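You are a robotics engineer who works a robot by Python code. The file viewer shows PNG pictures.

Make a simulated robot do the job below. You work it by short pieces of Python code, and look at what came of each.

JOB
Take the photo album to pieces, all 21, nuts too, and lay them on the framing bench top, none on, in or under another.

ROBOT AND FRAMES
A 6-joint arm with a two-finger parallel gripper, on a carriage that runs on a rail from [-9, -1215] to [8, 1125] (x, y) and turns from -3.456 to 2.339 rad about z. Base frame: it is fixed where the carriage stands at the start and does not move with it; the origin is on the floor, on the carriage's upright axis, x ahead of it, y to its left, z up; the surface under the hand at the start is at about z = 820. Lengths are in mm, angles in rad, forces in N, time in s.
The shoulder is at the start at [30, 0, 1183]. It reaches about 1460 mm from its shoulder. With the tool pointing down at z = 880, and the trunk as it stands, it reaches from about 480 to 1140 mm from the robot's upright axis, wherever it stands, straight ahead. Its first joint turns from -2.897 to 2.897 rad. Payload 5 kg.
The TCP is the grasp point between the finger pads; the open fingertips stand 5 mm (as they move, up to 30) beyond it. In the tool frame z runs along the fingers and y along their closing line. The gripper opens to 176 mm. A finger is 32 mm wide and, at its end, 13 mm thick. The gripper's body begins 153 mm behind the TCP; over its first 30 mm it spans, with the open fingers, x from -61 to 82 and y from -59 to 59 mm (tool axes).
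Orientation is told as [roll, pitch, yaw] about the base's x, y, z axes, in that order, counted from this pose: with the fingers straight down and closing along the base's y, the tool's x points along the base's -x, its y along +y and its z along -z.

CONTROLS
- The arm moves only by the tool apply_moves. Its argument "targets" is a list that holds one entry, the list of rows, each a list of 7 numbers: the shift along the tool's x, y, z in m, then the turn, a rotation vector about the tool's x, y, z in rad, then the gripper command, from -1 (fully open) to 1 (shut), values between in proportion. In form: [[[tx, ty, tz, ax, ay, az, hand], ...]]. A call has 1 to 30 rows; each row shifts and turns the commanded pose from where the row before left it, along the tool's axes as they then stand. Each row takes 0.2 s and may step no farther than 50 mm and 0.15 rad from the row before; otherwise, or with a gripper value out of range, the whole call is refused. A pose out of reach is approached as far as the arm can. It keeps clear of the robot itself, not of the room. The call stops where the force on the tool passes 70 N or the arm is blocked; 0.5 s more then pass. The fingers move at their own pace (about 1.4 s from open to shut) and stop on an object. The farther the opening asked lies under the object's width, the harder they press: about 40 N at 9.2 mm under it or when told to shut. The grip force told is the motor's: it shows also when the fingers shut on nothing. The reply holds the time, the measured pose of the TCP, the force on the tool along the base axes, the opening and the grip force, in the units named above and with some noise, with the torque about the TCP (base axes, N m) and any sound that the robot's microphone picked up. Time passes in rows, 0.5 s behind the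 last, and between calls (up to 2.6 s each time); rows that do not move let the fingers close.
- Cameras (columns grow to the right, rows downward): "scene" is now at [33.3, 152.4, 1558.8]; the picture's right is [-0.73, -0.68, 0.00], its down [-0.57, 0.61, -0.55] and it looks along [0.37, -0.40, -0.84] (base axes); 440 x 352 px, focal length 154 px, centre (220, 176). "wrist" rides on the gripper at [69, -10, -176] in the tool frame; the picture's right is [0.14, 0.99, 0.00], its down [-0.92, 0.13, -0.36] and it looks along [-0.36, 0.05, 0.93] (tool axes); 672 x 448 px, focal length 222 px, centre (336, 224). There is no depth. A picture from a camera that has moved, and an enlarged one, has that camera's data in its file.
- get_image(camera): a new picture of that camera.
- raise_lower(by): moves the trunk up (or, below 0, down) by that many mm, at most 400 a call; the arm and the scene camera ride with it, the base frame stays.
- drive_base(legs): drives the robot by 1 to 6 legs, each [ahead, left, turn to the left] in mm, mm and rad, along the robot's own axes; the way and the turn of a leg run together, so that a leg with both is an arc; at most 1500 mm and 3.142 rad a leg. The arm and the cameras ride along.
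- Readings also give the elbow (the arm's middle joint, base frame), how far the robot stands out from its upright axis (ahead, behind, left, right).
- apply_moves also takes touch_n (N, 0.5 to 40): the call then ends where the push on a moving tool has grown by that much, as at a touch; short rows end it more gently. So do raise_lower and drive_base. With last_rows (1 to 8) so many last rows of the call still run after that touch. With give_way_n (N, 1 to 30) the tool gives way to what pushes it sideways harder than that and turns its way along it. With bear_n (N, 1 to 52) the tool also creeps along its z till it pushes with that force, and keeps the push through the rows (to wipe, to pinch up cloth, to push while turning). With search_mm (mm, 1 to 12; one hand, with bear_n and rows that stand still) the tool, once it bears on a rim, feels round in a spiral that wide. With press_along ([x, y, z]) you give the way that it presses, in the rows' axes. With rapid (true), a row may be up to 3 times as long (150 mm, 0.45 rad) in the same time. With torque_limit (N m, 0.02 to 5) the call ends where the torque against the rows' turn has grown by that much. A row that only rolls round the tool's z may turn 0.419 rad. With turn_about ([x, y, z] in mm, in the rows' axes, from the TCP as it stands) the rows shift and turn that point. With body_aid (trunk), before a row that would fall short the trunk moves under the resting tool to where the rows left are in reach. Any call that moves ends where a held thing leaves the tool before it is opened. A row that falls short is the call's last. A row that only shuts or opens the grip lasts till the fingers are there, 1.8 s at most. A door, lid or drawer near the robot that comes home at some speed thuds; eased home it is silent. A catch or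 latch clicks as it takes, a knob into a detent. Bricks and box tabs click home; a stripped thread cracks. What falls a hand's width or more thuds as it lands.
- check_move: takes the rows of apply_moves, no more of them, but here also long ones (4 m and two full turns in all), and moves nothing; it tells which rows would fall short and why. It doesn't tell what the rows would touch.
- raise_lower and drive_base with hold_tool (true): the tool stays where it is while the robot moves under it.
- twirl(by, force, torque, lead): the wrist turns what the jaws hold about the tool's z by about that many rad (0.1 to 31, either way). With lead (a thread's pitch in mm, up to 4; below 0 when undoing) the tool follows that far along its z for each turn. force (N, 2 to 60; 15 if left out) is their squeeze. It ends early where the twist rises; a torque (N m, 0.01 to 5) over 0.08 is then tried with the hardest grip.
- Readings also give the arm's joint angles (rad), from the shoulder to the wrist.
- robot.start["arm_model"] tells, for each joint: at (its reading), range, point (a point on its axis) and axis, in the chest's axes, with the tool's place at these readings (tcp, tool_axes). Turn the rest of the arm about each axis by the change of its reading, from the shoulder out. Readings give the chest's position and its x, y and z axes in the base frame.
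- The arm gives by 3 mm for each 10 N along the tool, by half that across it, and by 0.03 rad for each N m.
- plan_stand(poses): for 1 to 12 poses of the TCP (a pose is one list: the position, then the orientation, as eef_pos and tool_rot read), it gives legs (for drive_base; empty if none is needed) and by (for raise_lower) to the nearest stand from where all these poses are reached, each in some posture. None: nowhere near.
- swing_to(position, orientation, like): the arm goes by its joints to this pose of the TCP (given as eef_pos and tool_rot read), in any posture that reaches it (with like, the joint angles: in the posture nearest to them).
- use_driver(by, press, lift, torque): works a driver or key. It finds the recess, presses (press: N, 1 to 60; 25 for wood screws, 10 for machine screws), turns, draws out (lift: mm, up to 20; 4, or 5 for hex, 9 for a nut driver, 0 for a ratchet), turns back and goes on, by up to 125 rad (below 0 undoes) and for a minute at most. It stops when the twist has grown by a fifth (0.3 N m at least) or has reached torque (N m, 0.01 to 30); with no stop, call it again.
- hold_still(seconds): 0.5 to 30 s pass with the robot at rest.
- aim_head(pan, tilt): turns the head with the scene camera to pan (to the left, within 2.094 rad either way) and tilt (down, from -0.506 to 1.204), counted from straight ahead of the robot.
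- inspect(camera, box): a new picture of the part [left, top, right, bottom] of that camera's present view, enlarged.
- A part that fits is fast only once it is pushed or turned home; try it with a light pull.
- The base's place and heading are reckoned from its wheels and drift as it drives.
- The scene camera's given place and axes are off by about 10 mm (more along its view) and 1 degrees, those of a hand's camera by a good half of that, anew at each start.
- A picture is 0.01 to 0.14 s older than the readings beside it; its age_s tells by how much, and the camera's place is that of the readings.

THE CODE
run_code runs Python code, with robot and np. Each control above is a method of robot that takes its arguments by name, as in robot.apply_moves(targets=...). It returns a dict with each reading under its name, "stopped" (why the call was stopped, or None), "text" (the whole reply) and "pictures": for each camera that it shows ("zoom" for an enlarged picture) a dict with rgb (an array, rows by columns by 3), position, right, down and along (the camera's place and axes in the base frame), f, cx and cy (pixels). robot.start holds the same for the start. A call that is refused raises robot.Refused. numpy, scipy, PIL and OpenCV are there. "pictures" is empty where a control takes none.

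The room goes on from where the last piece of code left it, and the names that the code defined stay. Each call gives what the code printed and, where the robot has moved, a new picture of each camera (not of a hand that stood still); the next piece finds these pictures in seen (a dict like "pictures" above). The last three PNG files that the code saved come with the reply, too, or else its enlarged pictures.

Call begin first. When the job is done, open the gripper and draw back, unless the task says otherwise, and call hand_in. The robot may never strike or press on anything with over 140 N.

Request:
begin()

```text
The code runs in /workdir/runs/start0.
t: 0.0
eef_pos: [539.8, -531.0, 1096.9]
tool_rot: [0.001, 0.001, 0.001]
force: [0.0, -0.7, -0.4]
wrist_torque: [0.0, 0.02, 0.02]
finger_gap: 175.9
finger_force: 0.1
joint angles: [0.806, 0.525, 0.0, 1.808, 0.0, 0.808, -0.806]
elbow: [281.4, -262.5, 1722.6]
trunk travel left (down, up): [-150.0, 200.0]
robot x, y, heading: [1.5, 0.9, 0.004]
stands out: [610.0, 247.0, 1356.0, 1446.0]
chest position: [1.2, 0.4, 1182.7]
chest axes: [[1.0, 0.0, 0.0], [0.0, 1.0, 0.0], [0.0, 0.0, 1.0]]
head pan, tilt: [-0.824, 0.991]
at 0 s; pictures: scene, wrist
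```

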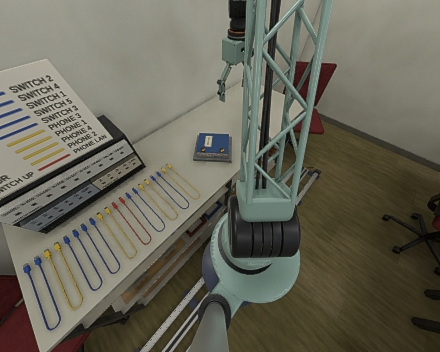

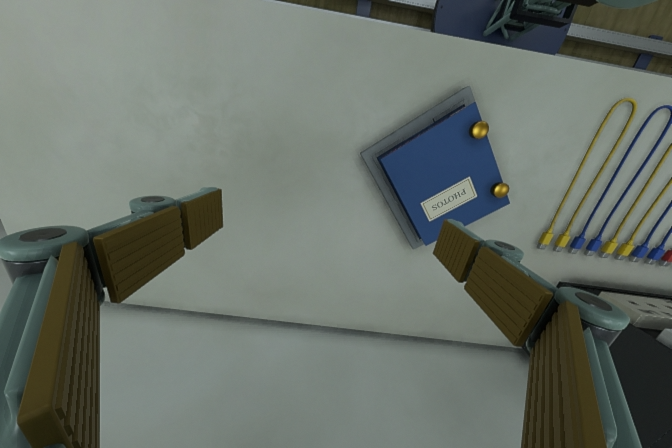

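```python
print(robot.start.keys())
print(robot.start['arm_model'])
for k,v in robot.start['pictures'].items():
    print(k,{a:b for a,b in v.items() if a!='rgb'})
r=robot.inspect(camera='wrist',box=[340,70,540,270])
r=robot.inspect(camera='scene',box=[180,115,250,175])
```

```text
dict_keys(['stopped', 'text', 't', 'eef_pos', 'tool_rot', 'force', 'wrist_torque', 'finger_gap', 'finger_force', 'joint angles', 'elbow', 'trunk travel left (down, up)', 'robot x, y, heading', 'stands out', 'chest position', 'chest axes', 'head pan, tilt', 'pictures', 'arm_model'])
{'at': [0.80704, 0.52465, 0.0, 1.80886, 0.0, 0.80791, -0.80704], 'range': [[-2.86234, 2.86234], [-1.46608, 2.05949], [0.0, 0.0], [0.03491, 2.56563], [-2.86234, 2.86234], [-2.00713, 2.00713], [-3.00197, 3.00197]], 'point': [[30.0, 0.0, -178.0], [30.0, 0.0, 0.0], [97.5, -70.5, 168.7], [282.0, -263.2, 539.7], [378.8, -364.2, 468.2], [538.7, -531.2, 247.2], [538.7, -531.2, 177.2]], 'axis': [[0.0, 0.0, -1.0], [0.7223, 0.6916, 0.0], [0.0, 0.0, 0.0], [0.7223, 0.6916, 0.0], [0.5, -0.5221, -0.691], [0.7222, 0.6916, 0.0], [0.0, 0.0, -1.0]], 'slides': [False, False, False, False, False, False, False], 'tcp': [538.7, -531.3, -85.8], 'tool_axes': [[-1.0, -0.0001, 0.0], [-0.0001, 1.0, 0.0], [0.0, 0.0, -1.0]]}
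scene {'position': array([  33.3,  152.4, 1558.8]), 'right': array([-0.7339, -0.6792,  0.    ]), 'down': array([-0.5681,  0.6139, -0.5481]), 'along': array([ 0.3723, -0.4022, -0.8364]), 'f': 154.3, 'cx': 220.0, 'cy': 176.0, 'age_s': 0.046}
wrist {'position': array([ 469.3, -543. , 1272.1]), 'right': array([-1.368e-01,  9.906e-01, -4.000e-04]), 'down': array([0.9231, 0.1276, 0.3627]), 'along': array([ 0.3594,  0.0492, -0.9319]), 'f': 222.3, 'cx': 336.0, 'cy': 224.0, 'age_s': 0.028}
at 0 s; pictures: 002_zoom.png, 003_zoom.png
```

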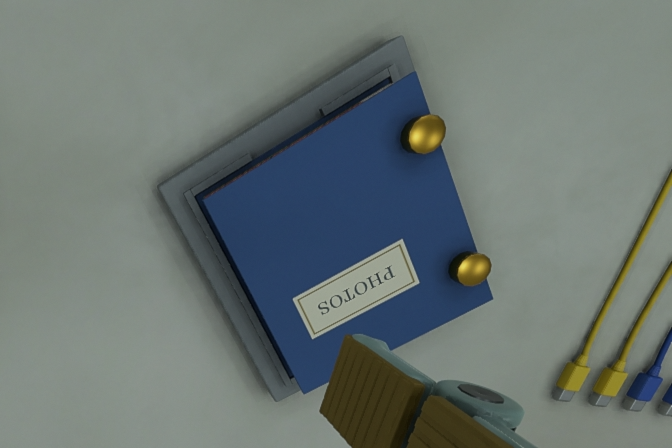

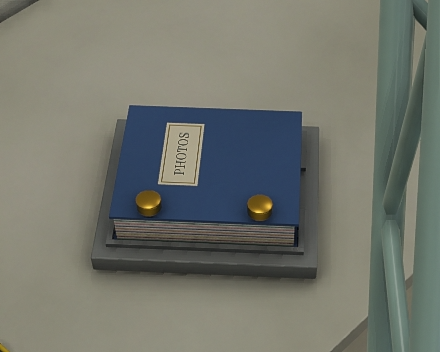

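```python
import cv2
from PIL import Image, ImageDraw
from scipy.spatial.transform import Rotation as Rot
np.set_printoptions(precision=2,suppress=True,linewidth=160)
R0=np.diag([-1.,1,-1])
def Rof(rpy): return Rot.from_euler('xyz',rpy).as_matrix()@R0
def rpyof(R): return Rot.from_matrix(R@R0.T).as_euler('xyz')
def ray(p,u,v):
    d=p['along']+p['right']*(u-p['cx'])/p['f']+p['down']*(v-p['cy'])/p['f']
    return d/np.linalg.norm(d)
def onz(p,u,v,z):
    d=ray(p,u,v); return p['position']+d*(z-p['position'][2])/d[2]
def proj(p,X):
    d=np.asarray(X,float)-p['position']; w=d@p['along']
    return np.stack([p['cx']+p['f']*(d@p['right'])/w,p['cy']+p['f']*(d@p['down'])/w],-1)
def tri(obs):
    A=np.zeros((3,3));b=np.zeros(3)
    for p,u,v in obs:
        d=ray(p,u,v);M=np.eye(3)-np.outer(d,d);A+=M;b+=M@p['position']
    X=np.linalg.solve(A,b)
    return X,[proj(p,X)-[u,v] for p,u,v in obs]
def save(img,name,s=1):
    im=Image.fromarray(np.asarray(img).astype(np.uint8))
    if s!=1: im=im.resize((int(im.width*s),int(im.height*s)),Image.LANCZOS)
    im.save(name)
W0=robot.start['pictures']['wrist'];S0=robot.start['pictures']['scene']
for n,(u,v) in dict(j1=(361,154),j2=(470,87),j3=(414,249),e1=(270,0),e2=(672,75),w1=(105,301),w2=(520,346),l1=(0,215),cab1=(545,245),cab2=(625,100)).items():
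    print(n,onz(W0,u,v,820))
for n,(u,v) in dict(c1=(378,156),c2=(476,101),c3=(510,204),c4=(427,245),n1=(481,129),n2=(502,189)).items():
    print(n,onz(W0,u,v,870))
ims=[]
for pan,tilt in [(-1.3,0.7),(-0.3,0.8),(0.6,0.8)]:
    robot.aim_head(pan=pan,tilt=tilt)
    p=robot.get_image(camera='scene')['pictures']['scene']
    ims.append(p)
    save(p['rgb'],f's{len(ims)}.png',2)
```

```text
j1 [ 492.35 -490.96  820.  ]
j2 [ 355.09 -320.92  820.  ]
j3 [ 679.92 -334.45  820.  ]
e1 [ 284.54 -673.16  820.  ]
e2 [290.06  18.83 820.  ]
w1 [  930.06 -1068.1    820.  ]
w2 [933.48  36.11 820.  ]
l1 [  722.02 -1237.52   820.  ]
cab1 [629.39 -43.29 820.  ]
cab2 [336.48 -38.66 820.  ]
c1 [ 489.03 -466.92  870.  ]
c2 [ 385.   -329.16  870.  ]
c3 [ 539.84 -204.14  870.  ]
c4 [ 644.24 -333.95  870.  ]
n1 [ 423.32 -305.99  870.  ]
n2 [ 514.79 -230.51  870.  ]
at 5 s; pictures: scene, wrist, s1.png, s2.png, s3.png
```

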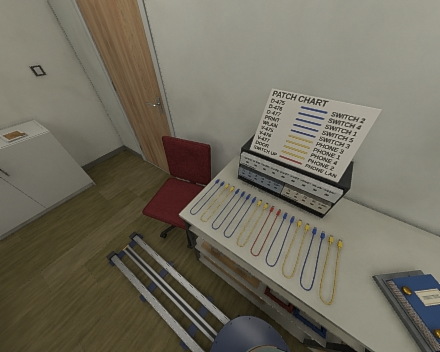

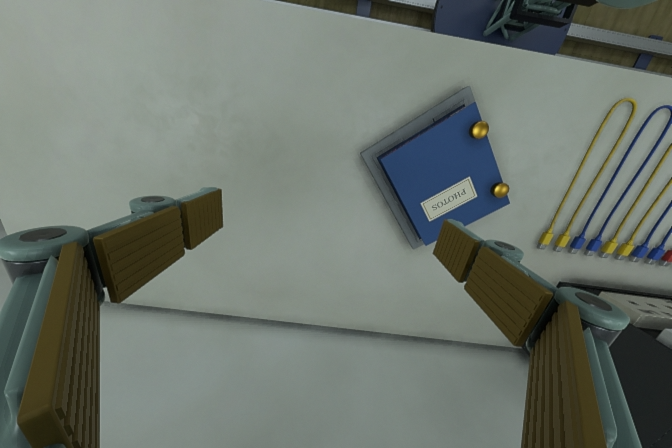

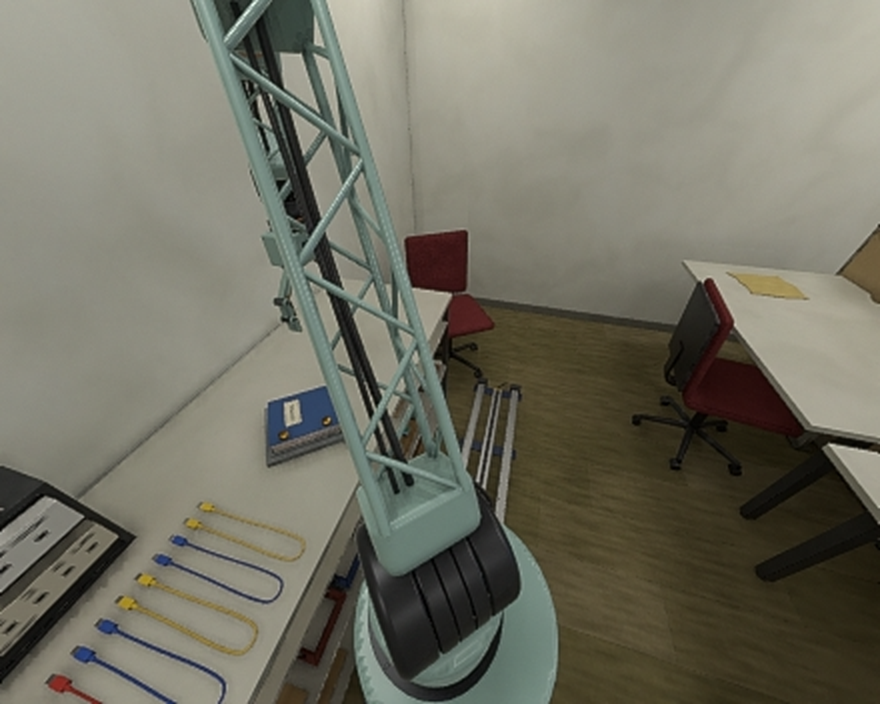

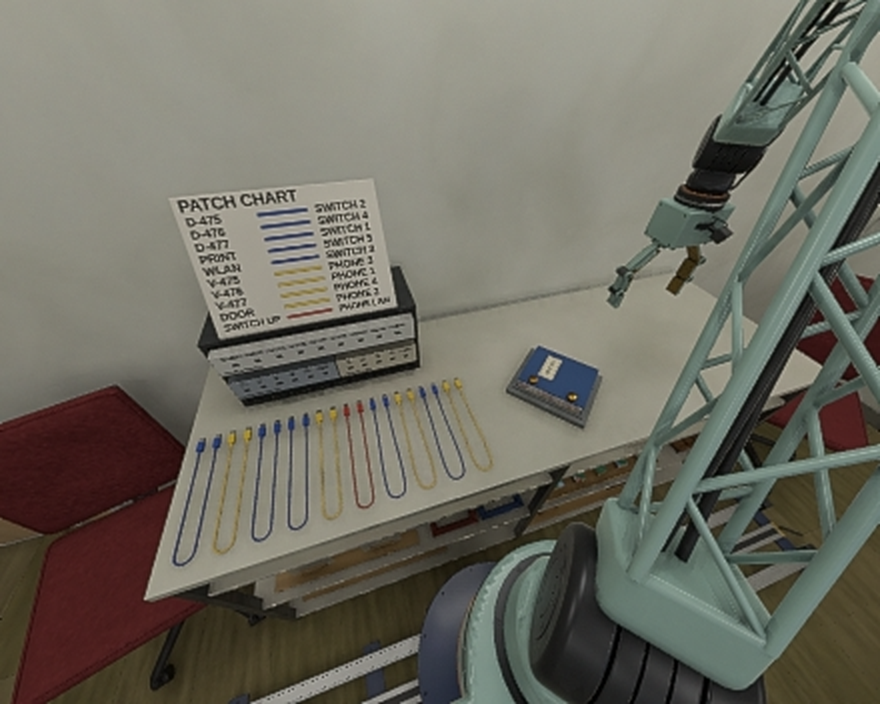

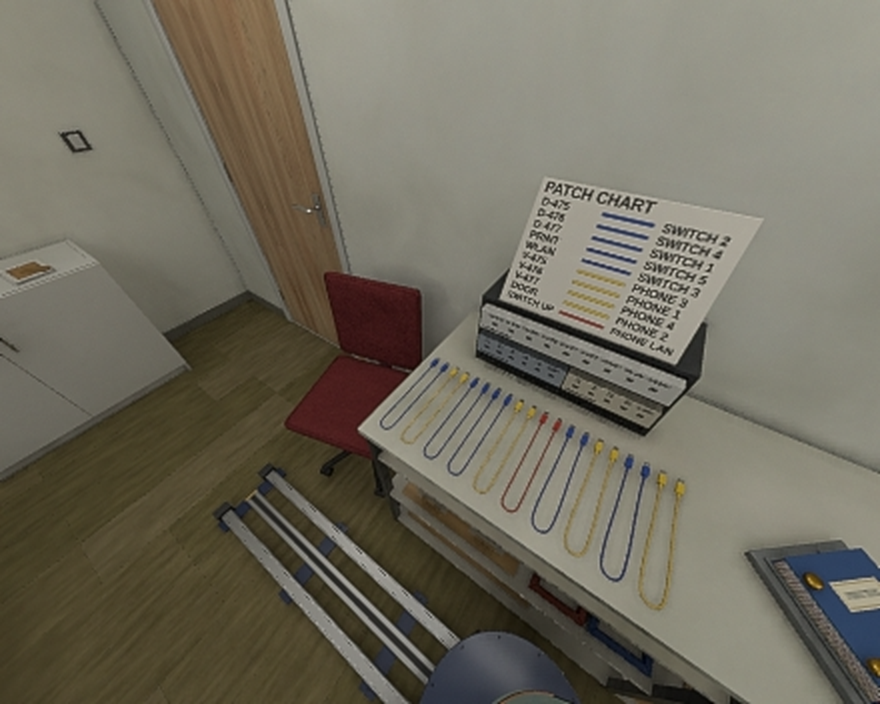

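```python
last={}
G=[-1.0]
def upd(r):
    global last
    if 'eef_pos' in r: last=r
    return r
def pose():
    return np.array(last['eef_pos'],float),Rof(last['tool_rot'])
def brief(r=None):
    r=r or last
    print('t',r.get('t'),'pos',r['eef_pos'],'rot',r['tool_rot'],'F',r['force'],'T',r['wrist_torque'],'gap',r['finger_gap'],'gf',r['finger_force'],'stop',r['stopped'], ('SOUND '+str([l for l in r['text'].split('\n') if 'sound' in l.lower() or 'heard' in l.lower()])) if ('sound' in r['text'].lower() or 'heard' in r['text'].lower()) else '')
def g_of(gap): return float(np.clip(1-2*gap/176.,-1,1))
def mkrows(p0,Ra,p1,Rb,g,step=40.,rstep=0.12,n=None):
    rv=Rot.from_matrix(Ra.T@Rb).as_rotvec()
    d=np.asarray(p1,float)-p0
    if n is None: n=int(max(1,np.ceil(np.linalg.norm(d)/step),np.ceil(np.linalg.norm(rv)/rstep)))
    rows=[];R=Ra.copy()
    for i in range(n):
        t=R.T@d/n/1000.
        rows.append([*map(float,t),*map(float,rv/n),float(g)])
        R=R@Rot.from_rotvec(rv/n).as_matrix()
    return rows
def run(rows,**kw):
    r=None
    for i in range(0,len(rows),30):
        r=upd(robot.apply_moves(targets=[rows[i:i+30]],**kw))
        if r['stopped']: break
    return r
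def move(p=None,R=None,g=None,step=40.,rstep=0.12,quiet=False,**kw):
    p0,Ra=pose()
    if g is not None: G[0]=g
    if p is None: p=p0
    if R is None: R=Ra
    r=run(mkrows(p0,Ra,p,R,G[0],step,rstep),**kw)
    if not quiet or r['stopped']: brief(r)
    return r
def yawR(y): return Rof([0,0,y])
def img(c='wrist'): return robot.get_image(camera=c)['pictures'][c]
def zoom(box,c='wrist'): return robot.inspect(camera=c,box=[int(b) for b in box])['pictures']['zoom']
upd(robot.aim_head(pan=-0.6,tilt=0.95))
print(last['text'])
move([560,-350,1030],yawR(-0.4))
print(last['joint angles'])
```

```text
t: 6.4
eef_pos: [539.8, -531.0, 1096.9]
tool_rot: [0.001, 0.001, 0.001]
force: [-0.4, -0.4, -0.6]
wrist_torque: [-0.04, 0.0, 0.04]
finger_gap: 175.9
finger_force: 0.1
joint angles: [0.806, 0.525, 0.0, 1.808, 0.0, 0.808, -0.806]
elbow: [281.4, -262.5, 1722.6]
trunk travel left (down, up): [-150.0, 200.0]
robot x, y, heading: [1.5, 0.9, 0.004]
stands out: [610.0, 247.0, 1356.0, 1446.0]
chest position: [1.2, 0.4, 1182.7]
chest axes: [[1.0, 0.0, 0.0], [0.0, 1.0, 0.0], [0.0, 0.0, 1.0]]
head pan, tilt: [-0.602, 0.948]
t 7.8 pos [558.3, -350.7, 1030.3] rot [-0.015, 0.001, -0.403] F [0.5, -0.9, 0.4] T [0.03, -0.05, 0.0] gap 175.9 gf 0.1 stop None 
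[0.579, 0.485, 0.0, 2.091, -0.026, 0.564, -0.154]
at 8 s; pictures: scene, wrist
```

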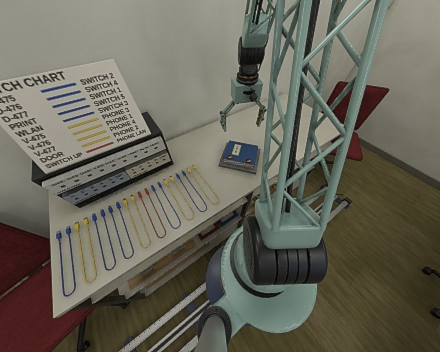

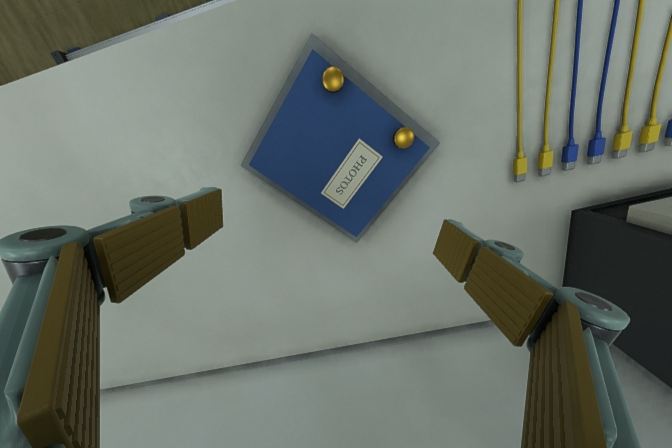

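```python
upd(robot.hold_still(seconds=0.5));brief()
Z1=zoom([230,25,450,250]); save(Z1['rgb'],'a.png',1.5)
def look_R(yaw,tilt):
    # tool leaning so that fingers point toward heading yaw by tilt
    return Rot.from_euler('z',yaw).as_matrix()@Rot.from_euler('y',-tilt).as_matrix()@R0
CAMT=np.array([69,-10,-176.])
C=np.array([513,-335,850.])
# heading toward +y-ish: look from the fore edge
Rl=look_R(1.6,0.6)
p=np.array([545,-520,930.])
print(Rl[:,2], p+Rl@CAMT)
p0,Ra=pose()
print(robot.check_move(targets=[mkrows(p0,Ra,p,Rl,-1,n=20)])['text'])
```

```text
t 8.3 pos [558.5, -350.6, 1030.3] rot [-0.004, 0.0, -0.402] F [-0.9, -0.7, -0.4] T [0.02, 0.01, 0.02] gap 175.9 gf 0.0 stop None 
[-0.02  0.56 -0.83] [ 559.56 -675.97 1036.3 ]
every row is in reach
at 8 s; pictures: scene, wrist, a.png
```

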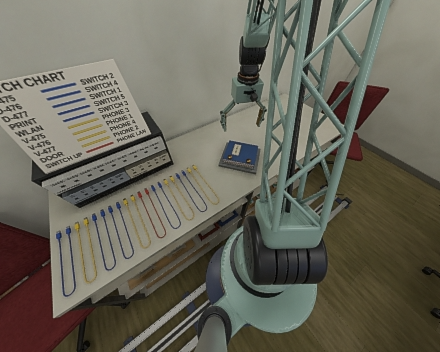

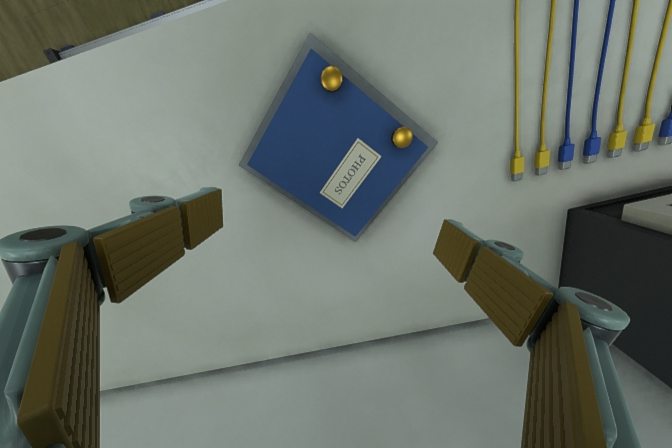

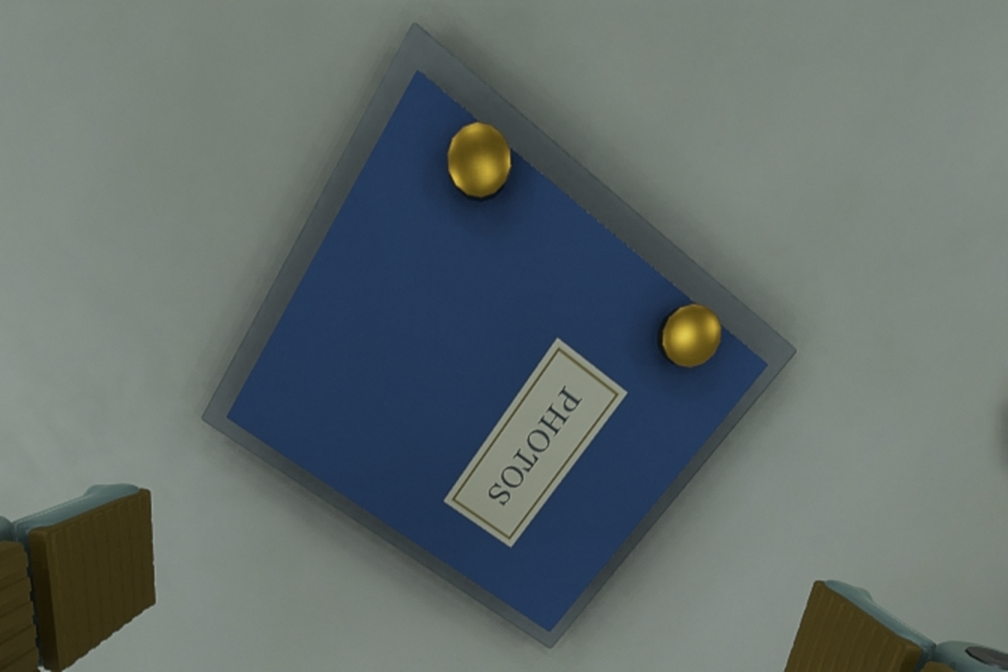

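```python
Z1w=seen['wrist']
def settle(s=0.5):
    return upd(robot.hold_still(seconds=s))
def zoom_at(X,half,c='wrist',p=None):
    p=p or img(c)
    u,v=proj(p,X); H,W=p['rgb'].shape[:2]
    hw=half;hh=half*H/W
    u=np.clip(u,hw,W-hw);v=np.clip(v,hh,H-hh)
    return zoom([u-hw,v-hh,u+hw,v+hh],c)
Rl=look_R(2.0,0.75)
move([600,-500,1030],yawR(1.0))
move([590,-470,945],Rl); settle()
Z2=zoom_at(C,110);save(Z2['rgb'],'a.png',1.5)
print(last['joint angles'])
```

```text
t 11.1 pos [600.3, -501.0, 1028.7] rot [0.005, -0.007, 1.002] F [-0.2, 0.1, 0.2] T [0.0, 0.0, 0.0] gap 175.9 gf 0.0 stop None 
t 13.7 pos [590.6, -470.0, 945.1] rot [-0.003, -0.747, 2.0] F [-1.0, -0.2, -0.2] T [0.04, -0.01, -0.04] gap 175.9 gf 0.0 stop None 
[0.801, 1.012, 0.0, 1.34, 0.232, 1.508, -2.899]
at 14 s; pictures: scene, wrist, a.png
```

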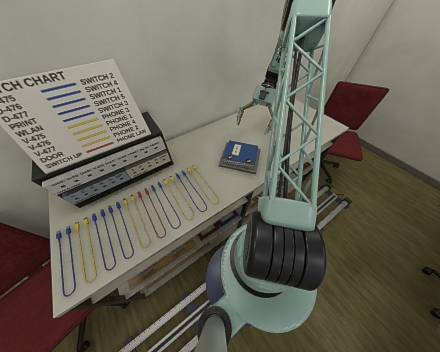

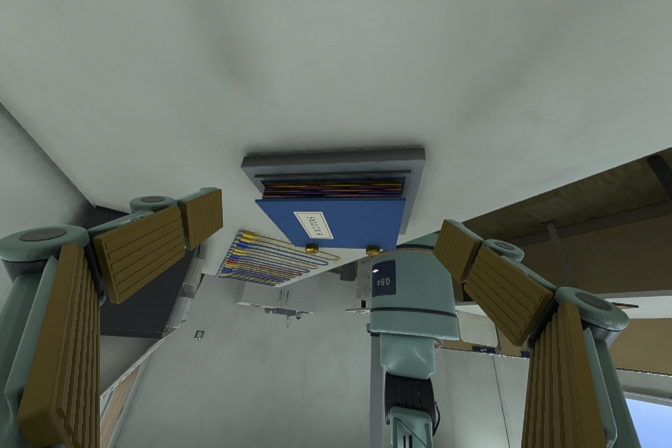

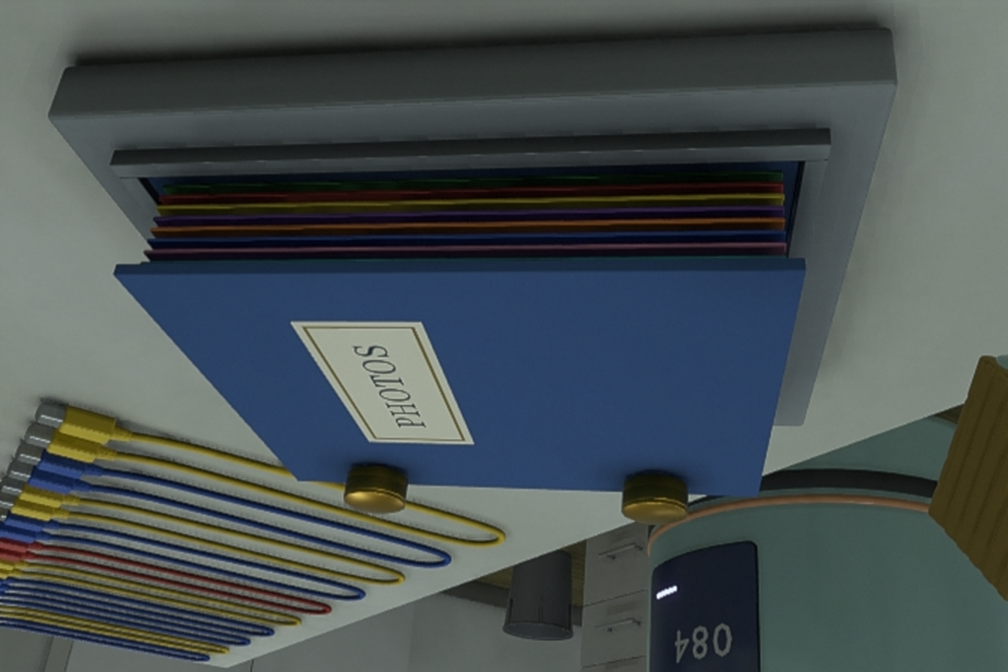

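```python
W2=seen['wrist']
Z2a=zoom([235,140,347,215]);Z2b=zoom([330,140,442,215])
save(np.vstack([Z2a['rgb'][::-1,::-1],Z2b['rgb'][::-1,::-1]]),'a.png',1.3)
move([560,-480,1000],look_R(1.3,0.4))
Rl=look_R(0.68,0.7)
p=np.array([430,-400,945.])
p0,Ra=pose()
print(robot.check_move(targets=[mkrows(p0,Ra,p,Rl,-1,n=20)])['text'])
print(robot.plan_stand(poses=[[*p,*rpyof(Rl)]])['text'])
```

```text
t 16.0 pos [559.6, -479.0, 1001.6] rot [-0.003, -0.393, 1.296] F [0.4, 0.3, 0.3] T [-0.01, 0.08, -0.02] gap 175.9 gf 0.0 stop None 
every row is in reach
legs: []
by: 0.0
at 16 s; pictures: scene, wrist, a.png
```

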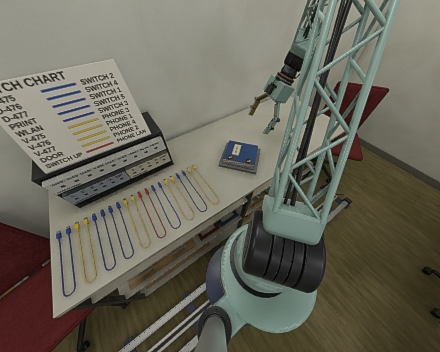

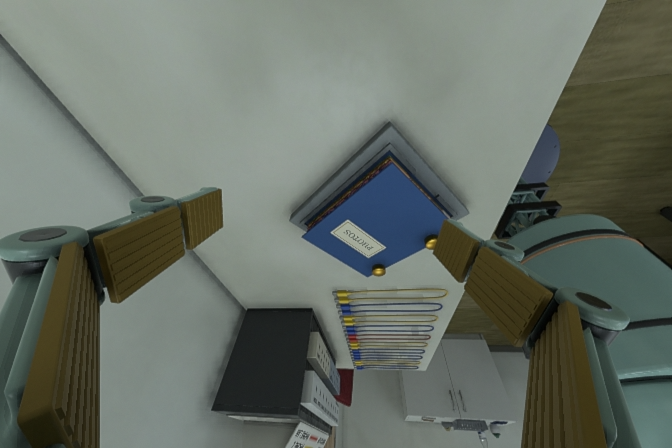

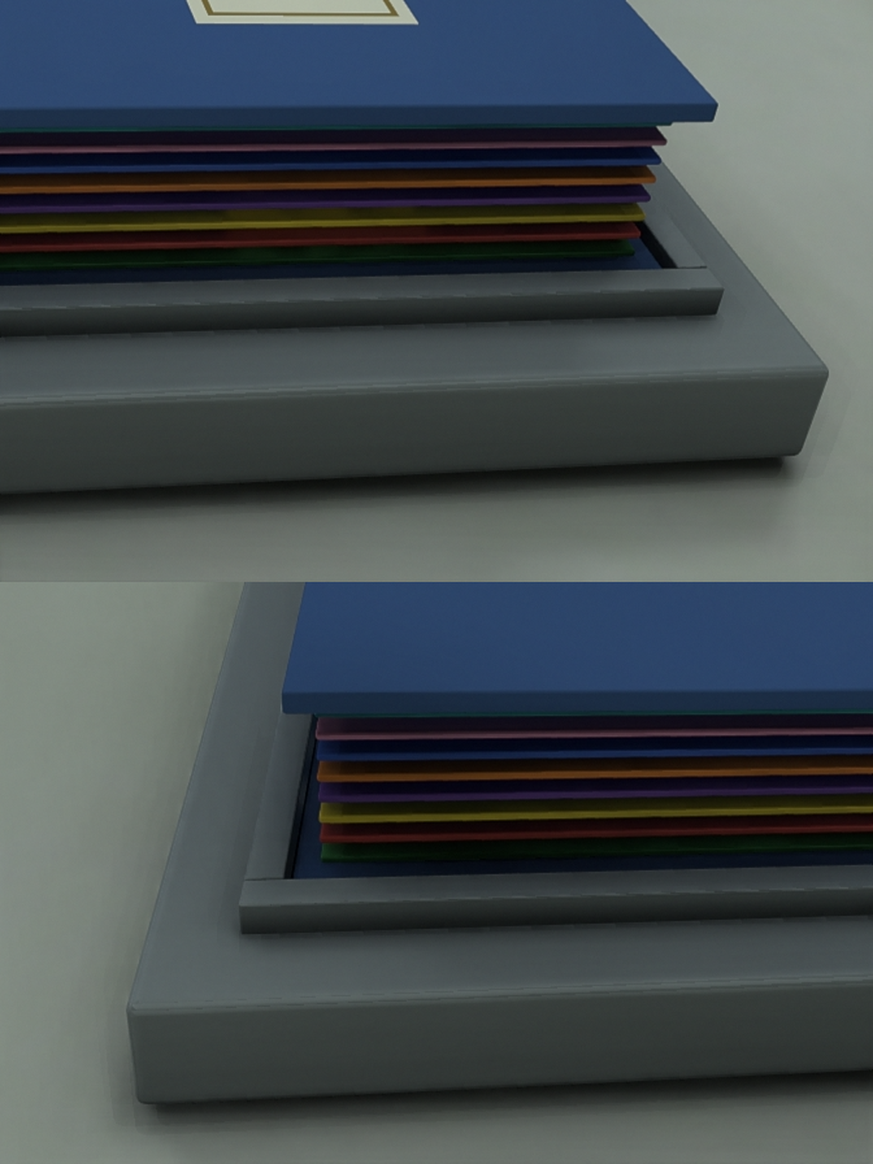

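```python
move([470,-440,990],look_R(0.68,0.6))
move([420,-410,935],look_R(0.68,0.75));settle()
W3=img()
Z3=zoom_at([440,-395,850],100,p=W3);save(Z3['rgb'][::-1,::-1],'a.png',1.5)
Z3a=zoom_at([400,-345,850],56,p=W3);save(Z3a['rgb'][::-1,::-1],'b.png',1.5)
print(last['joint angles'])
```

```text
t 17.6 pos [469.1, -441.0, 989.1] rot [-0.004, -0.608, 0.686] F [0.2, 0.7, -0.4] T [0.01, 0.1, 0.01] gap 175.9 gf 0.0 stop None 
t 18.4 pos [418.3, -409.6, 936.1] rot [-0.003, -0.748, 0.681] F [-0.1, 0.8, 0.0] T [-0.13, -0.02, -0.09] gap 175.9 gf 0.1 stop None 
[1.199, 0.731, 0.0, 2.234, 1.089, 0.813, -2.906]
at 19 s; pictures: scene, wrist, a.png, b.png
```

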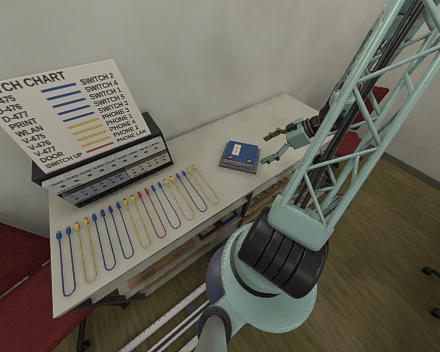

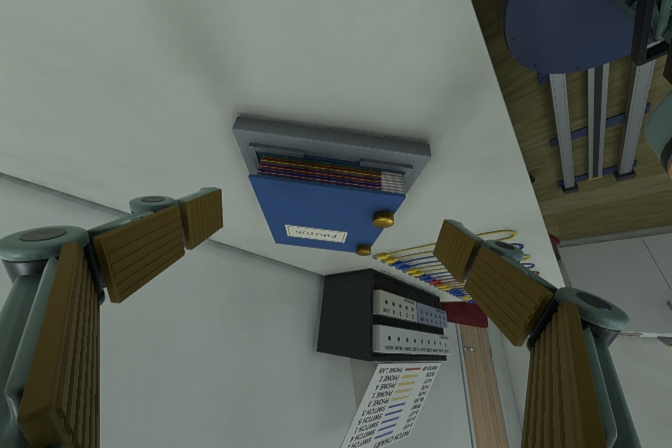

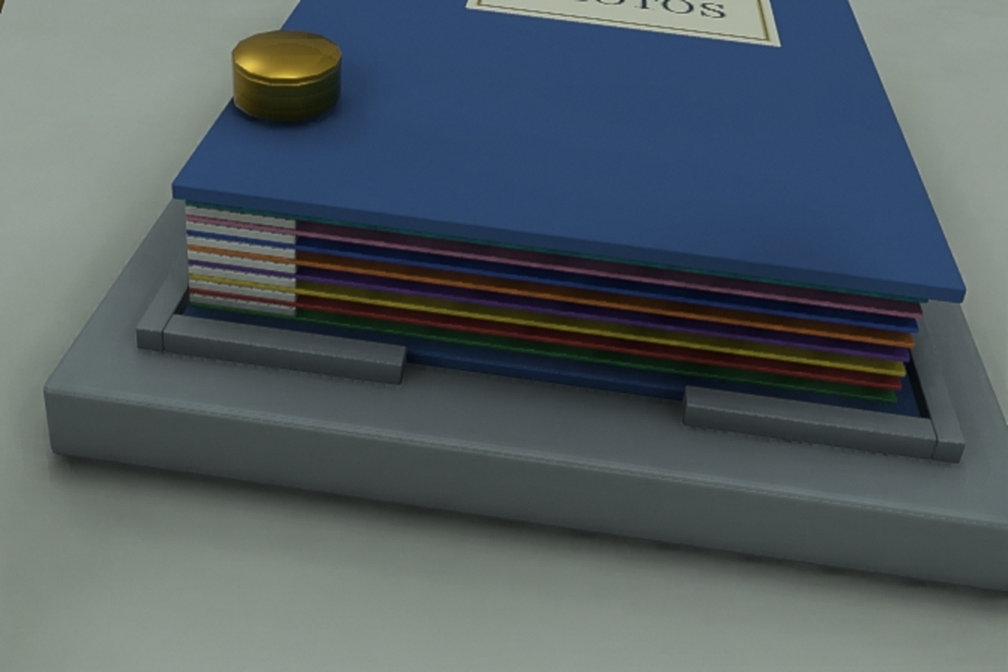

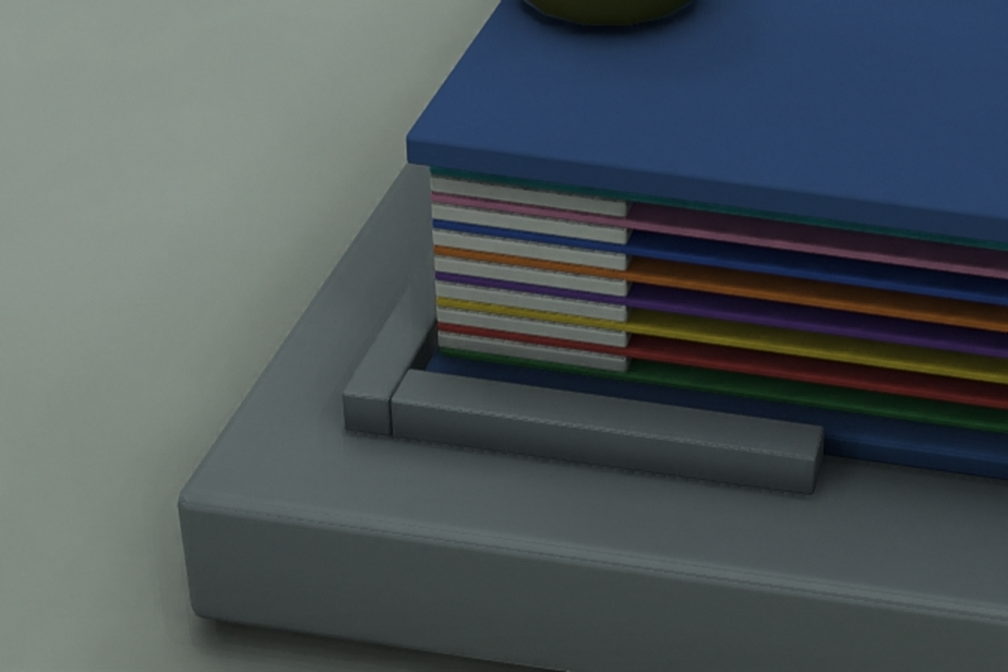

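```python
move([480,-400,1010],look_R(0.5,0.3),quiet=True)
Lc=np.array([563,-305,870.])
cal=[]
def cap(X=Lc,half=None):
    settle(0.8)
    p=img()
    d=(X-p['position'])@p['along']
    z=zoom_at(X,half or max(56,222*75/d*1.3),p=p)
    cal.append((p,z,pose()))
poses=[([560,-330,950],look_R(0.68,0)),([520,-380,960],look_R(0.68,0.3)),([600,-360,1000],look_R(1.6,0.0)),([620,-400,960],look_R(1.9,0.2)),
([560,-300,1060],look_R(0.8,0)),([560,-300,950],look_R(0,0)),([560,-290,950],look_R(-0.9,0)),([540,-260,960],look_R(-0.9,0.35)),([590,-280,960],look_R(-1.7,0.0)),([620,-300,960],look_R(-0.5,-0.3))]
for p,R in poses:
    move(p,R,quiet=True);cap()
ims=[cv2.resize(c[1]['rgb'],(336,224)) for c in cal]
ims+= [ims[0]*0]*2
save(np.vstack([np.hstack(ims[i:i+4]) for i in (0,4,8)]),'a.png')
```

```text
at 46 s; pictures: scene, wrist, a.png
```

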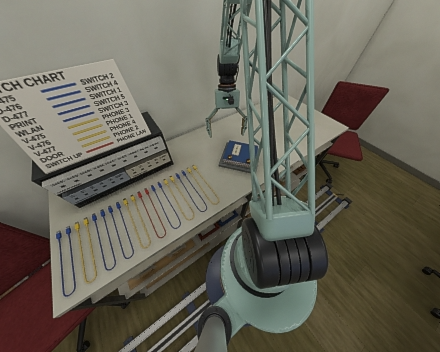

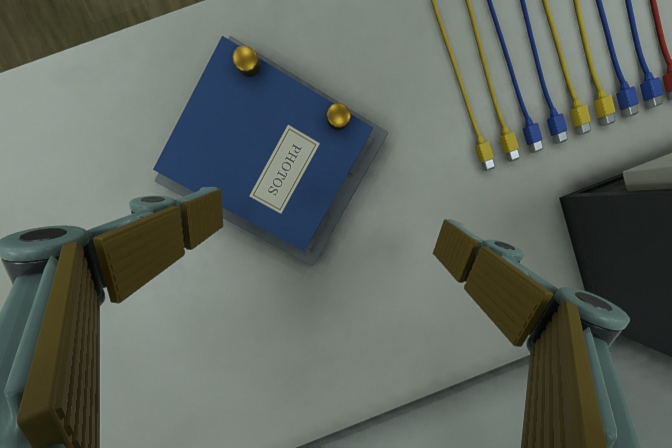

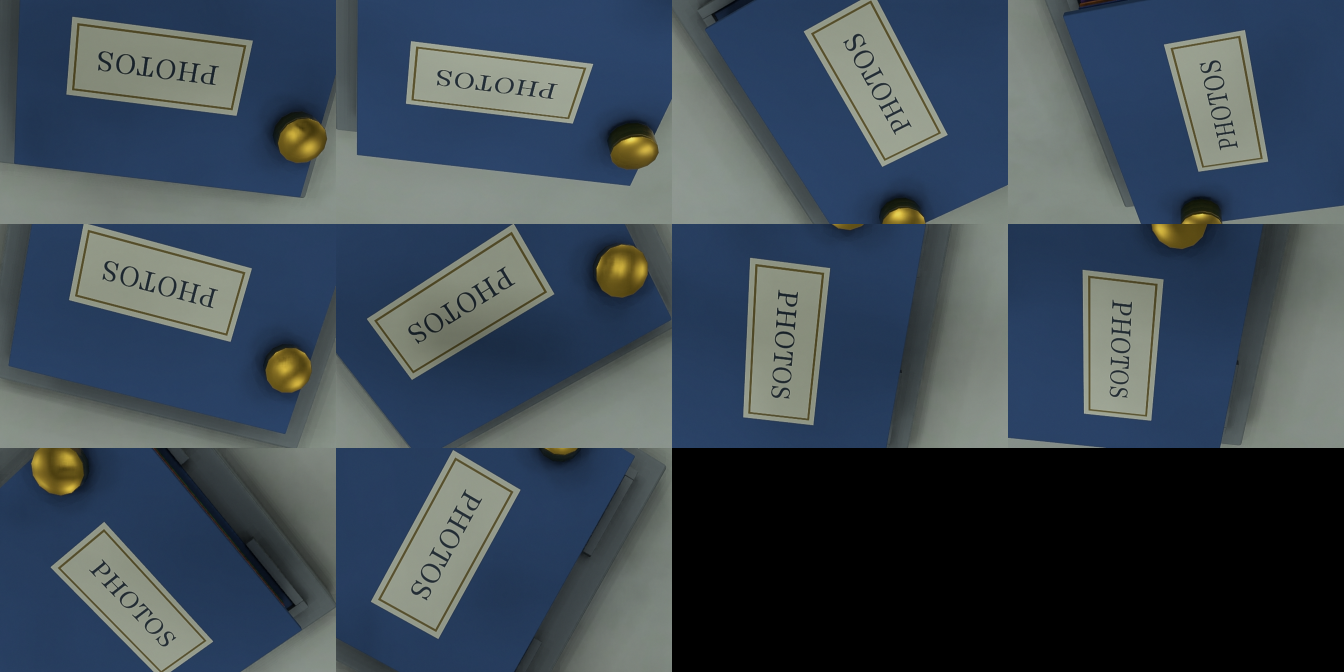

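```python
from scipy.optimize import least_squares
from scipy import ndimage as ndi
def quad_from_mask(m):
    cs,_=cv2.findContours(m.astype(np.uint8),cv2.RETR_EXTERNAL,cv2.CHAIN_APPROX_NONE)
    c=max(cs,key=cv2.contourArea)
    for e in np.linspace(0.01,0.08,15):
        ap=cv2.approxPolyDP(cv2.convexHull(c),e*cv2.arcLength(c,True),True)
        if len(ap)==4: break
    q=ap[:,0].astype(float);P=c[:,0].astype(float);H,W=m.shape
    P=P[(P[:,0]>1)&(P[:,0]<W-2)&(P[:,1]>1)&(P[:,1]<H-2)]
    cen=q.mean(0)
    for it,th in enumerate((10,3,2)):
        L=[]
        for i in range(4):
            a,b=q[i],q[(i+1)%4];d=(b-a);l=np.linalg.norm(d);d/=l;n=np.array([-d[1],d[0]])
            s=(P-a)@d;S=P[(s>0.12*l)&(s<0.88*l)&(abs((P-a)@n)<th)]
            mu=S.mean(0);n=np.linalg.svd(S-mu,full_matrices=False)[2][1]
            if n@(mu-cen)<0:n=-n
            L.append((n,n@mu+0.45))
        q=np.array([np.linalg.solve(np.array([L[i-1][0],L[i][0]]),[L[i-1][1],L[i][1]]) for i in range(4)])
    return q+0.5
obs=[]
a_sp=np.array([np.cos(0.68),np.sin(0.68),0]);a_fe=np.array([np.sin(0.68),-np.cos(0.68),0])
for k,(p,z,ps) in enumerate(cal):
    im=cv2.GaussianBlur(z['rgb'].astype(np.float32),(0,0),0.8)
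    r=im[...,0]
    m=(r>85)&(im[...,2]<r*1.25)
    m=ndi.binary_fill_holes(m)
    lab,n=ndi.label(m)
    u,v=proj(z,Lc-a_sp*15).astype(int)
    q=quad_from_mask(lab==lab[v,u])
    X=np.array([onz(z,*a,870) for a in q]);c=X.mean(0)
    key=[2*((x-c)@a_sp>0)+((x-c)@a_fe>0) for x in X]
    q=q[np.argsort(key)];obs.append(q)
    print(k,c,sorted(key))
print({a:b for a,b in cal[0][1].items() if a!='rgb'})
def corr(p,x):
    M=np.stack([p['right'],p['down'],p['along']],1)
    U,_,Vt=np.linalg.svd(M);M=U@Vt
    M2=M@Rot.from_rotvec(x[:3]).as_matrix()
    q=dict(p);q['position']=p['position']+M@x[3:6];q['right'],q['down'],q['along']=M2.T
    return q
def res(x):
    X=x[6:18].reshape(4,3);out=[]
    for (p,z,ps),q in zip(cal,obs):
        zc=corr(z,x);d=(X-zc['position'])@zc['along']
        out.append(((proj(zc,X)-q)*d[:,None]/z['f']).ravel())
    return np.concatenate(out)
X0=np.array([onz(cal[0][1],*a,870) for a in obs[0]])
s=least_squares(res,np.r_[np.zeros(6),X0.ravel()])
print(s.x[:3]*57.3,s.x[3:6]);print(s.x[6:].reshape(4,3));print(np.sqrt(np.mean(s.fun**2)));print(s.fun.reshape(-1,8))
cov=np.linalg.inv(s.jac.T@s.jac)*np.mean(s.fun**2)*4;print(np.sqrt(np.diag(cov)))
```

```text
0 [ 549.87 -329.45  870.  ] [np.int64(0), np.int64(1), np.int64(2), np.int64(3)]
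1 [ 553.09 -324.01  870.  ] [np.int64(0), np.int64(1), np.int64(2), np.int64(3)]
2 [ 546.15 -325.29  870.  ] [np.int64(0), np.int64(1), np.int64(2), np.int64(3)]
3 [ 543.6  -320.05  870.  ] [np.int64(0), np.int64(1), np.int64(2), np.int64(3)]
4 [ 549.02 -332.46  870.  ] [np.int64(0), np.int64(1), np.int64(2), np.int64(3)]
5 [ 548.3  -332.81  870.  ] [np.int64(0), np.int64(1), np.int64(2), np.int64(3)]
6 [ 545.09 -333.9   870.  ] [np.int64(0), np.int64(1), np.int64(2), np.int64(3)]
7 [ 547.21 -336.89  870.  ] [np.int64(0), np.int64(1), np.int64(2), np.int64(3)]
8 [ 541.67 -333.45  870.  ] [np.int64(0), np.int64(1), np.int64(2), np.int64(3)]
9 [ 542.82 -333.69  870.  ] [np.int64(0), np.int64(1), np.int64(2), np.int64(3)]
{'position': array([ 512.3, -382.3, 1125.6]), 'right': array([-0.73,  0.68, -0.  ]), 'down': array([0.64, 0.68, 0.37]), 'along': array([ 0.25,  0.27, -0.93]), 'f': 939.5, 'cx': 283.2, 'cy': 257.8, 'age_s': 0.048}
[-0.13 -0.07  0.25] [ 2.79 -1.57 14.23]
[[ 503.47 -305.85  876.66]
 [ 560.69 -376.14  876.68]
 [ 534.75 -280.36  876.73]
 [ 591.99 -350.66  876.67]]
0.4030827310452748
[[ 0.46  0.26  0.48  0.18  0.43  0.16  0.44  0.19]
 [-0.18 -0.24 -0.27 -0.16 -0.2  -0.31 -0.32 -0.23]
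 [-0.39 -0.21 -0.28 -0.29 -0.37 -0.24 -0.34 -0.31]
 [ 0.21 -0.05  0.38 -0.04  0.16  0.04  0.25 -0.01]
 [ 0.35  0.49  0.19  0.38  0.34  0.46  0.19  0.4 ]
 [-0.46  0.07 -0.46  0.27 -0.34  0.11 -0.3   0.32]
 [ 0.06  1.01  0.08  0.94  0.12  1.04  0.09  0.96]
 [ 0.3  -0.71  0.35 -0.69  0.46 -0.7   0.32 -0.76]
 [-0.16  0.04 -0.12 -0.04 -0.15  0.12 -0.18  0.07]
 [-0.31 -0.51 -0.14 -0.68 -0.43 -0.6  -0.25 -0.74]]
[0.   0.01 0.01 1.57 1.17 3.26 0.77 0.69 1.49 0.57 0.59 1.51 0.58 0.61 1.51 0.35 0.43 1.52]
at 46 s; pictures: none, as the robot has not moved
```

```python
XC=s.x[:6].copy();LAB=s.x[6:].reshape(4,3)
def C_(p): return corr(p,XC)
z1=C_(Z1);z2=C_(Z2);z3=C_(Z3)
def f15(u,v): return u/1.5,v/1.5
def r15(u,v): return 672-u/1.5,448-v/1.5
cov_={}
cov_['spine_foot']=tri([(z1,*f15(417,71)),(z2,*f15(758,496)),(z3,*r15(173,183))])
cov_['fore_foot']=tri([(z1,*f15(227,417)),(z2,*f15(805,270)),(z3,*r15(965,290))])
cov_['fore_head']=tri([(z1,*f15(551,632)),(z2,*f15(114,273))])
cov_['spine_head']=tri([(z1,*f15(768,365)),(z2,*f15(297,480))])
for k,v in cov_.items():print(k,v)
P=[cov_[k][0] for k in ['spine_foot','fore_foot','fore_head','spine_head']]
for i in range(4):
    d=P[(i+1)%4]-P[i];print(np.linalg.norm(d),np.arctan2(d[1],d[0]))
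print('jig',tri([(z1,*f15(415,23)),(z2,*f15(806,425)),(z3,*r15(45,388))]),tri([(z1,*f15(202,417)),(z2,*f15(896,82))]),tri([(z1,*f15(551,648)),(z2,*f15(49,115))]))
print('nuts',tri([(z1,*f15(479,159)),(z2,*f15(655,510)),(z3,*r15(287,58))]),tri([(z1,*f15(692,336)),(z2,*f15(375,499))]))
```

```text
spine_foot (array([ 395.15, -336.91,  878.64]), [array([-1.62, -0.68]), array([-1.59, -0.8 ]), array([1.26, 0.89])])
fore_foot (array([ 496.64, -461.09,  877.71]), [array([-0.76, -0.38]), array([-0.75, -1.05]), array([0.74, 1.17])])
fore_head (array([ 642.08, -342.07,  877.26]), [array([-0.42, -0.72]), array([-1.59,  0.25])])
spine_head (array([ 539.91, -217.71,  878.04]), [array([-0.3 , -0.43]), array([-0.56,  0.07])])
160.38020960779824 -0.885589688953783
187.9293705718614 0.6858214043556283
160.9555075735244 2.2585422742164667
187.5222895762746 -2.452700764313522
jig (array([ 365.64, -333.88,  838.85]), [array([-2.89, -1.38]), array([-3.32, -0.78]), array([1.99, 0.15])]) (array([ 493.52, -490.12,  837.18]), [array([-0.47, -0.26]), array([-1.07, -0.17])]) (array([ 670.93, -345.74,  837.38]), [array([-0.33, -0.6 ]), array([-1.5 ,  0.18])])
nuts (array([ 432.66, -321.98,  890.12]), [array([-1.16,  0.58]), array([-0.78, -0.54]), array([2.1 , 1.01])]) (array([ 517.75, -251.77,  889.64]), [array([-0.61, -0.81]), array([-1.08,  0.06])])
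at 46 s; pictures: none, as the robot has not moved
```

```python
YAW=0.686
def goto(p,R=None,g=None,tol=0.25,rtol=0.0015,n=4,quiet=True,**kw):
    if R is None: R=pose()[1]
    r=move(p,R,g,quiet=True,**kw)
    if r['stopped']: return r
    for i in range(n):
        settle(0.5)
        p1,R1=pose()
        e=np.linalg.norm(p1-p);er=np.linalg.norm(Rot.from_matrix(R1.T@R).as_rotvec())
        if not quiet: print('  err',np.array(p)-p1,Rot.from_matrix(R@R1.T).as_rotvec()*1000)
        if e<tol and er<rtol: break
        r=move(p,R,quiet=True)
        if r['stopped']: return r
    return last
def grip(gap=None,g=None):
    G[0]=g_of(gap) if g is None else g
    return run([[0,0,0,0,0,0,G[0]]]*3)
def dz(d,step=2.,**kw):
    p,R=pose()
    return run(mkrows(p,R,p+[0,0,d],R,G[0],step),**kw)
move([560,-620,980],yawR(0.2),quiet=True)
goto([560,-620,850],yawR(YAW),quiet=False);brief()
r=dz(-35,step=2,touch_n=3);brief();print(r['text'])
settle();brief()
```

```text
err [-0.9  0.2  3.9] [ 4.71 -2.6  -0.01]
  err [ 0.5  1.  -1.1] [ 4.71 -2.6  -0.01]
  err [ 0.  -0.8  0.5] [-0.49  2.18  1.  ]
  err [-0.5 -0.8 -0.9] [-1.76  3.73  1.  ]
t 53.6 pos [560.9, -621.3, 850.0] rot [0.0, -0.004, 0.685] F [0.0, 0.7, 0.1] T [0.03, 0.04, -0.01] gap 175.9 gf 0.0 stop None 
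t 57.1 pos [559.6, -620.0, 825.6] rot [0.0, -0.002, 0.685] F [-0.4, 0.6, 0.4] T [0.03, -0.02, 0.02] gap 175.9 gf 0.2 stop stopped in row 15: the force on the tool changed by as much as was asked; the commanded pose now lies on the row's line, as far along as the tool got 
t: 57.1
eef_pos: [559.6, -620.0, 825.6]
tool_rot: [0.0, -0.002, 0.685]
force: [-0.4, 0.6, 0.4]
wrist_torque: [0.03, -0.02, 0.02]
finger_gap: 175.9
finger_force: 0.2
joint angles: [0.864, 0.916, 0.0, 1.703, 0.005, 0.522, -1.555]
elbow: [381.9, -412.2, 1543.8]
joints allow a turn about the tool's z of: [4.538, -1.396]
trunk travel left (down, up): [-150.0, 200.0]
robot x, y, heading: [1.5, 0.9, 0.004]
stands out: [643.0, 247.0, 1356.0, 1446.0]
chest position: [1.2, 0.4, 1182.7]
chest axes: [[1.0, 0.0, 0.0], [0.0, 1.0, 0.0], [0.0, 0.0, 1.0]]
head pan, tilt: [-0.602, 0.948]
stopped in row 15: the force on the tool changed by as much as was asked; the commanded pose now lies on the row's line, as far along as the tool got
t 57.6 pos [559.7, -620.0, 825.6] rot [0.0, -0.002, 0.685] F [0.5, 0.2, 0.5] T [-0.01, 0.01, 0.03] gap 175.9 gf 0.3 stop None
at 58 s; pictures: scene, wrist
```

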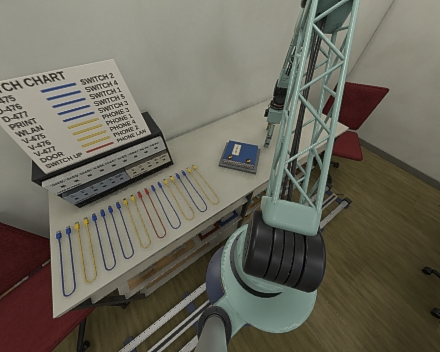

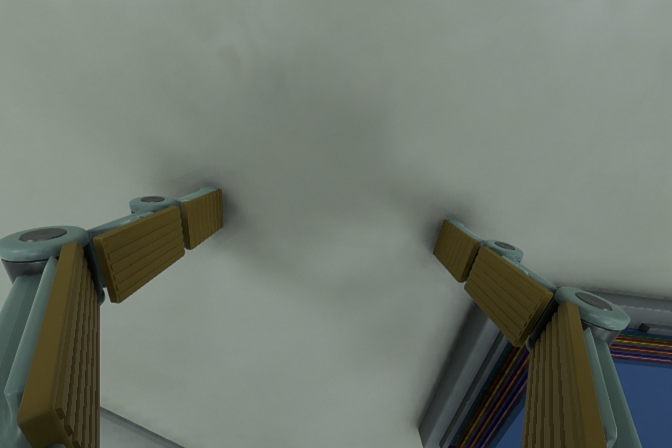

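```python
dz(15,step=10)
goto([580,-660,845],yawR(YAW),n=1)
tipcal=[]
for gp in (176,170,164,158,150,120,80,40,32,24,16):
    p,R=pose()
    if gp<=120: move([p[0],p[1],865],quiet=True)
    grip(gp);settle()
    gap=last['finger_gap']
    r=dz(-35,step=1.2,touch_n=2.5)
    a=(r['eef_pos'],r['force'],r['stopped'] is not None)
    settle()
    print(gp,gap,a,last['eef_pos'],last['tool_rot'],last['force'],last['wrist_torque'],last['finger_gap'])
    tipcal.append((last['finger_gap'],last['eef_pos'][2],last['force'][2],last['tool_rot']))
    dz(12,step=6)
```

```text
176 175.9 ([580.8, -661.3, 825.3], [0.4, 0.2, -0.8], True) [580.8, -661.3, 825.3] [-0.001, -0.005, 0.684] [-0.5, -0.4, 1.3] [0.05, 0.05, 0.0] 175.9
170 170.2 ([580.8, -660.3, 827.1], [0.1, 1.3, 0.9], True) [580.8, -660.3, 827.1] [-0.002, -0.005, 0.684] [0.9, 0.4, 0.9] [0.04, 0.04, 0.01] 170.2
164 164.2 ([580.1, -659.7, 830.0], [0.8, -0.3, 0.8], True) [580.1, -659.7, 830.0] [-0.002, -0.005, 0.684] [0.7, 0.2, 0.3] [0.01, 0.0, 0.03] 164.2
158 158.2 ([579.3, -659.4, 831.3], [-0.3, -0.5, 1.1], True) [579.3, -659.4, 831.3] [-0.003, -0.004, 0.687] [1.4, -0.3, 1.0] [0.01, 0.05, 0.01] 158.2
150 149.5 ([579.6, -660.7, 835.1], [-0.7, 0.7, 0.2], True) [579.6, -660.7, 835.1] [0.002, -0.002, 0.686] [-0.8, 0.0, 0.4] [-0.02, 0.0, 0.01] 149.9
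120 119.3 ([581.3, -661.0, 841.6], [0.8, 0.0, 0.2], True) [581.3, -661.1, 841.6] [0.002, -0.001, 0.686] [0.3, 0.0, 0.2] [-0.03, 0.0, 0.0] 119.3
80 80.0 ([582.2, -659.6, 849.1], [-0.3, 0.7, -0.2], True) [582.2, -659.6, 849.1] [0.002, -0.001, 0.686] [-0.5, 0.0, 0.9] [-0.03, -0.01, 0.02] 80.0
40 39.5 ([580.9, -660.4, 850.0], [0.6, 0.4, 0.1], True) [580.9, -660.4, 850.0] [0.002, -0.001, 0.686] [0.6, -0.4, 0.9] [-0.03, 0.0, -0.04] 39.5
32 31.5 ([580.2, -661.4, 849.3], [0.1, -1.0, 0.0], True) [580.1, -661.4, 849.3] [0.002, -0.001, 0.686] [-0.6, 0.6, 0.4] [-0.01, 0.02, 0.0] 31.5
24 23.7 ([580.6, -660.2, 848.6], [0.3, 0.8, 0.7], True) [580.6, -660.2, 848.7] [0.002, -0.001, 0.686] [-0.2, 0.8, 0.6] [-0.04, 0.01, -0.02] 23.7
16 15.4 ([580.1, -660.9, 849.4], [0.1, -0.9, -0.1], True) [580.1, -660.9, 849.4] [0.002, -0.002, 0.686] [0.0, -0.1, 1.2] [-0.02, 0.01, 0.01] 15.4
at 132 s; pictures: scene, wrist
```

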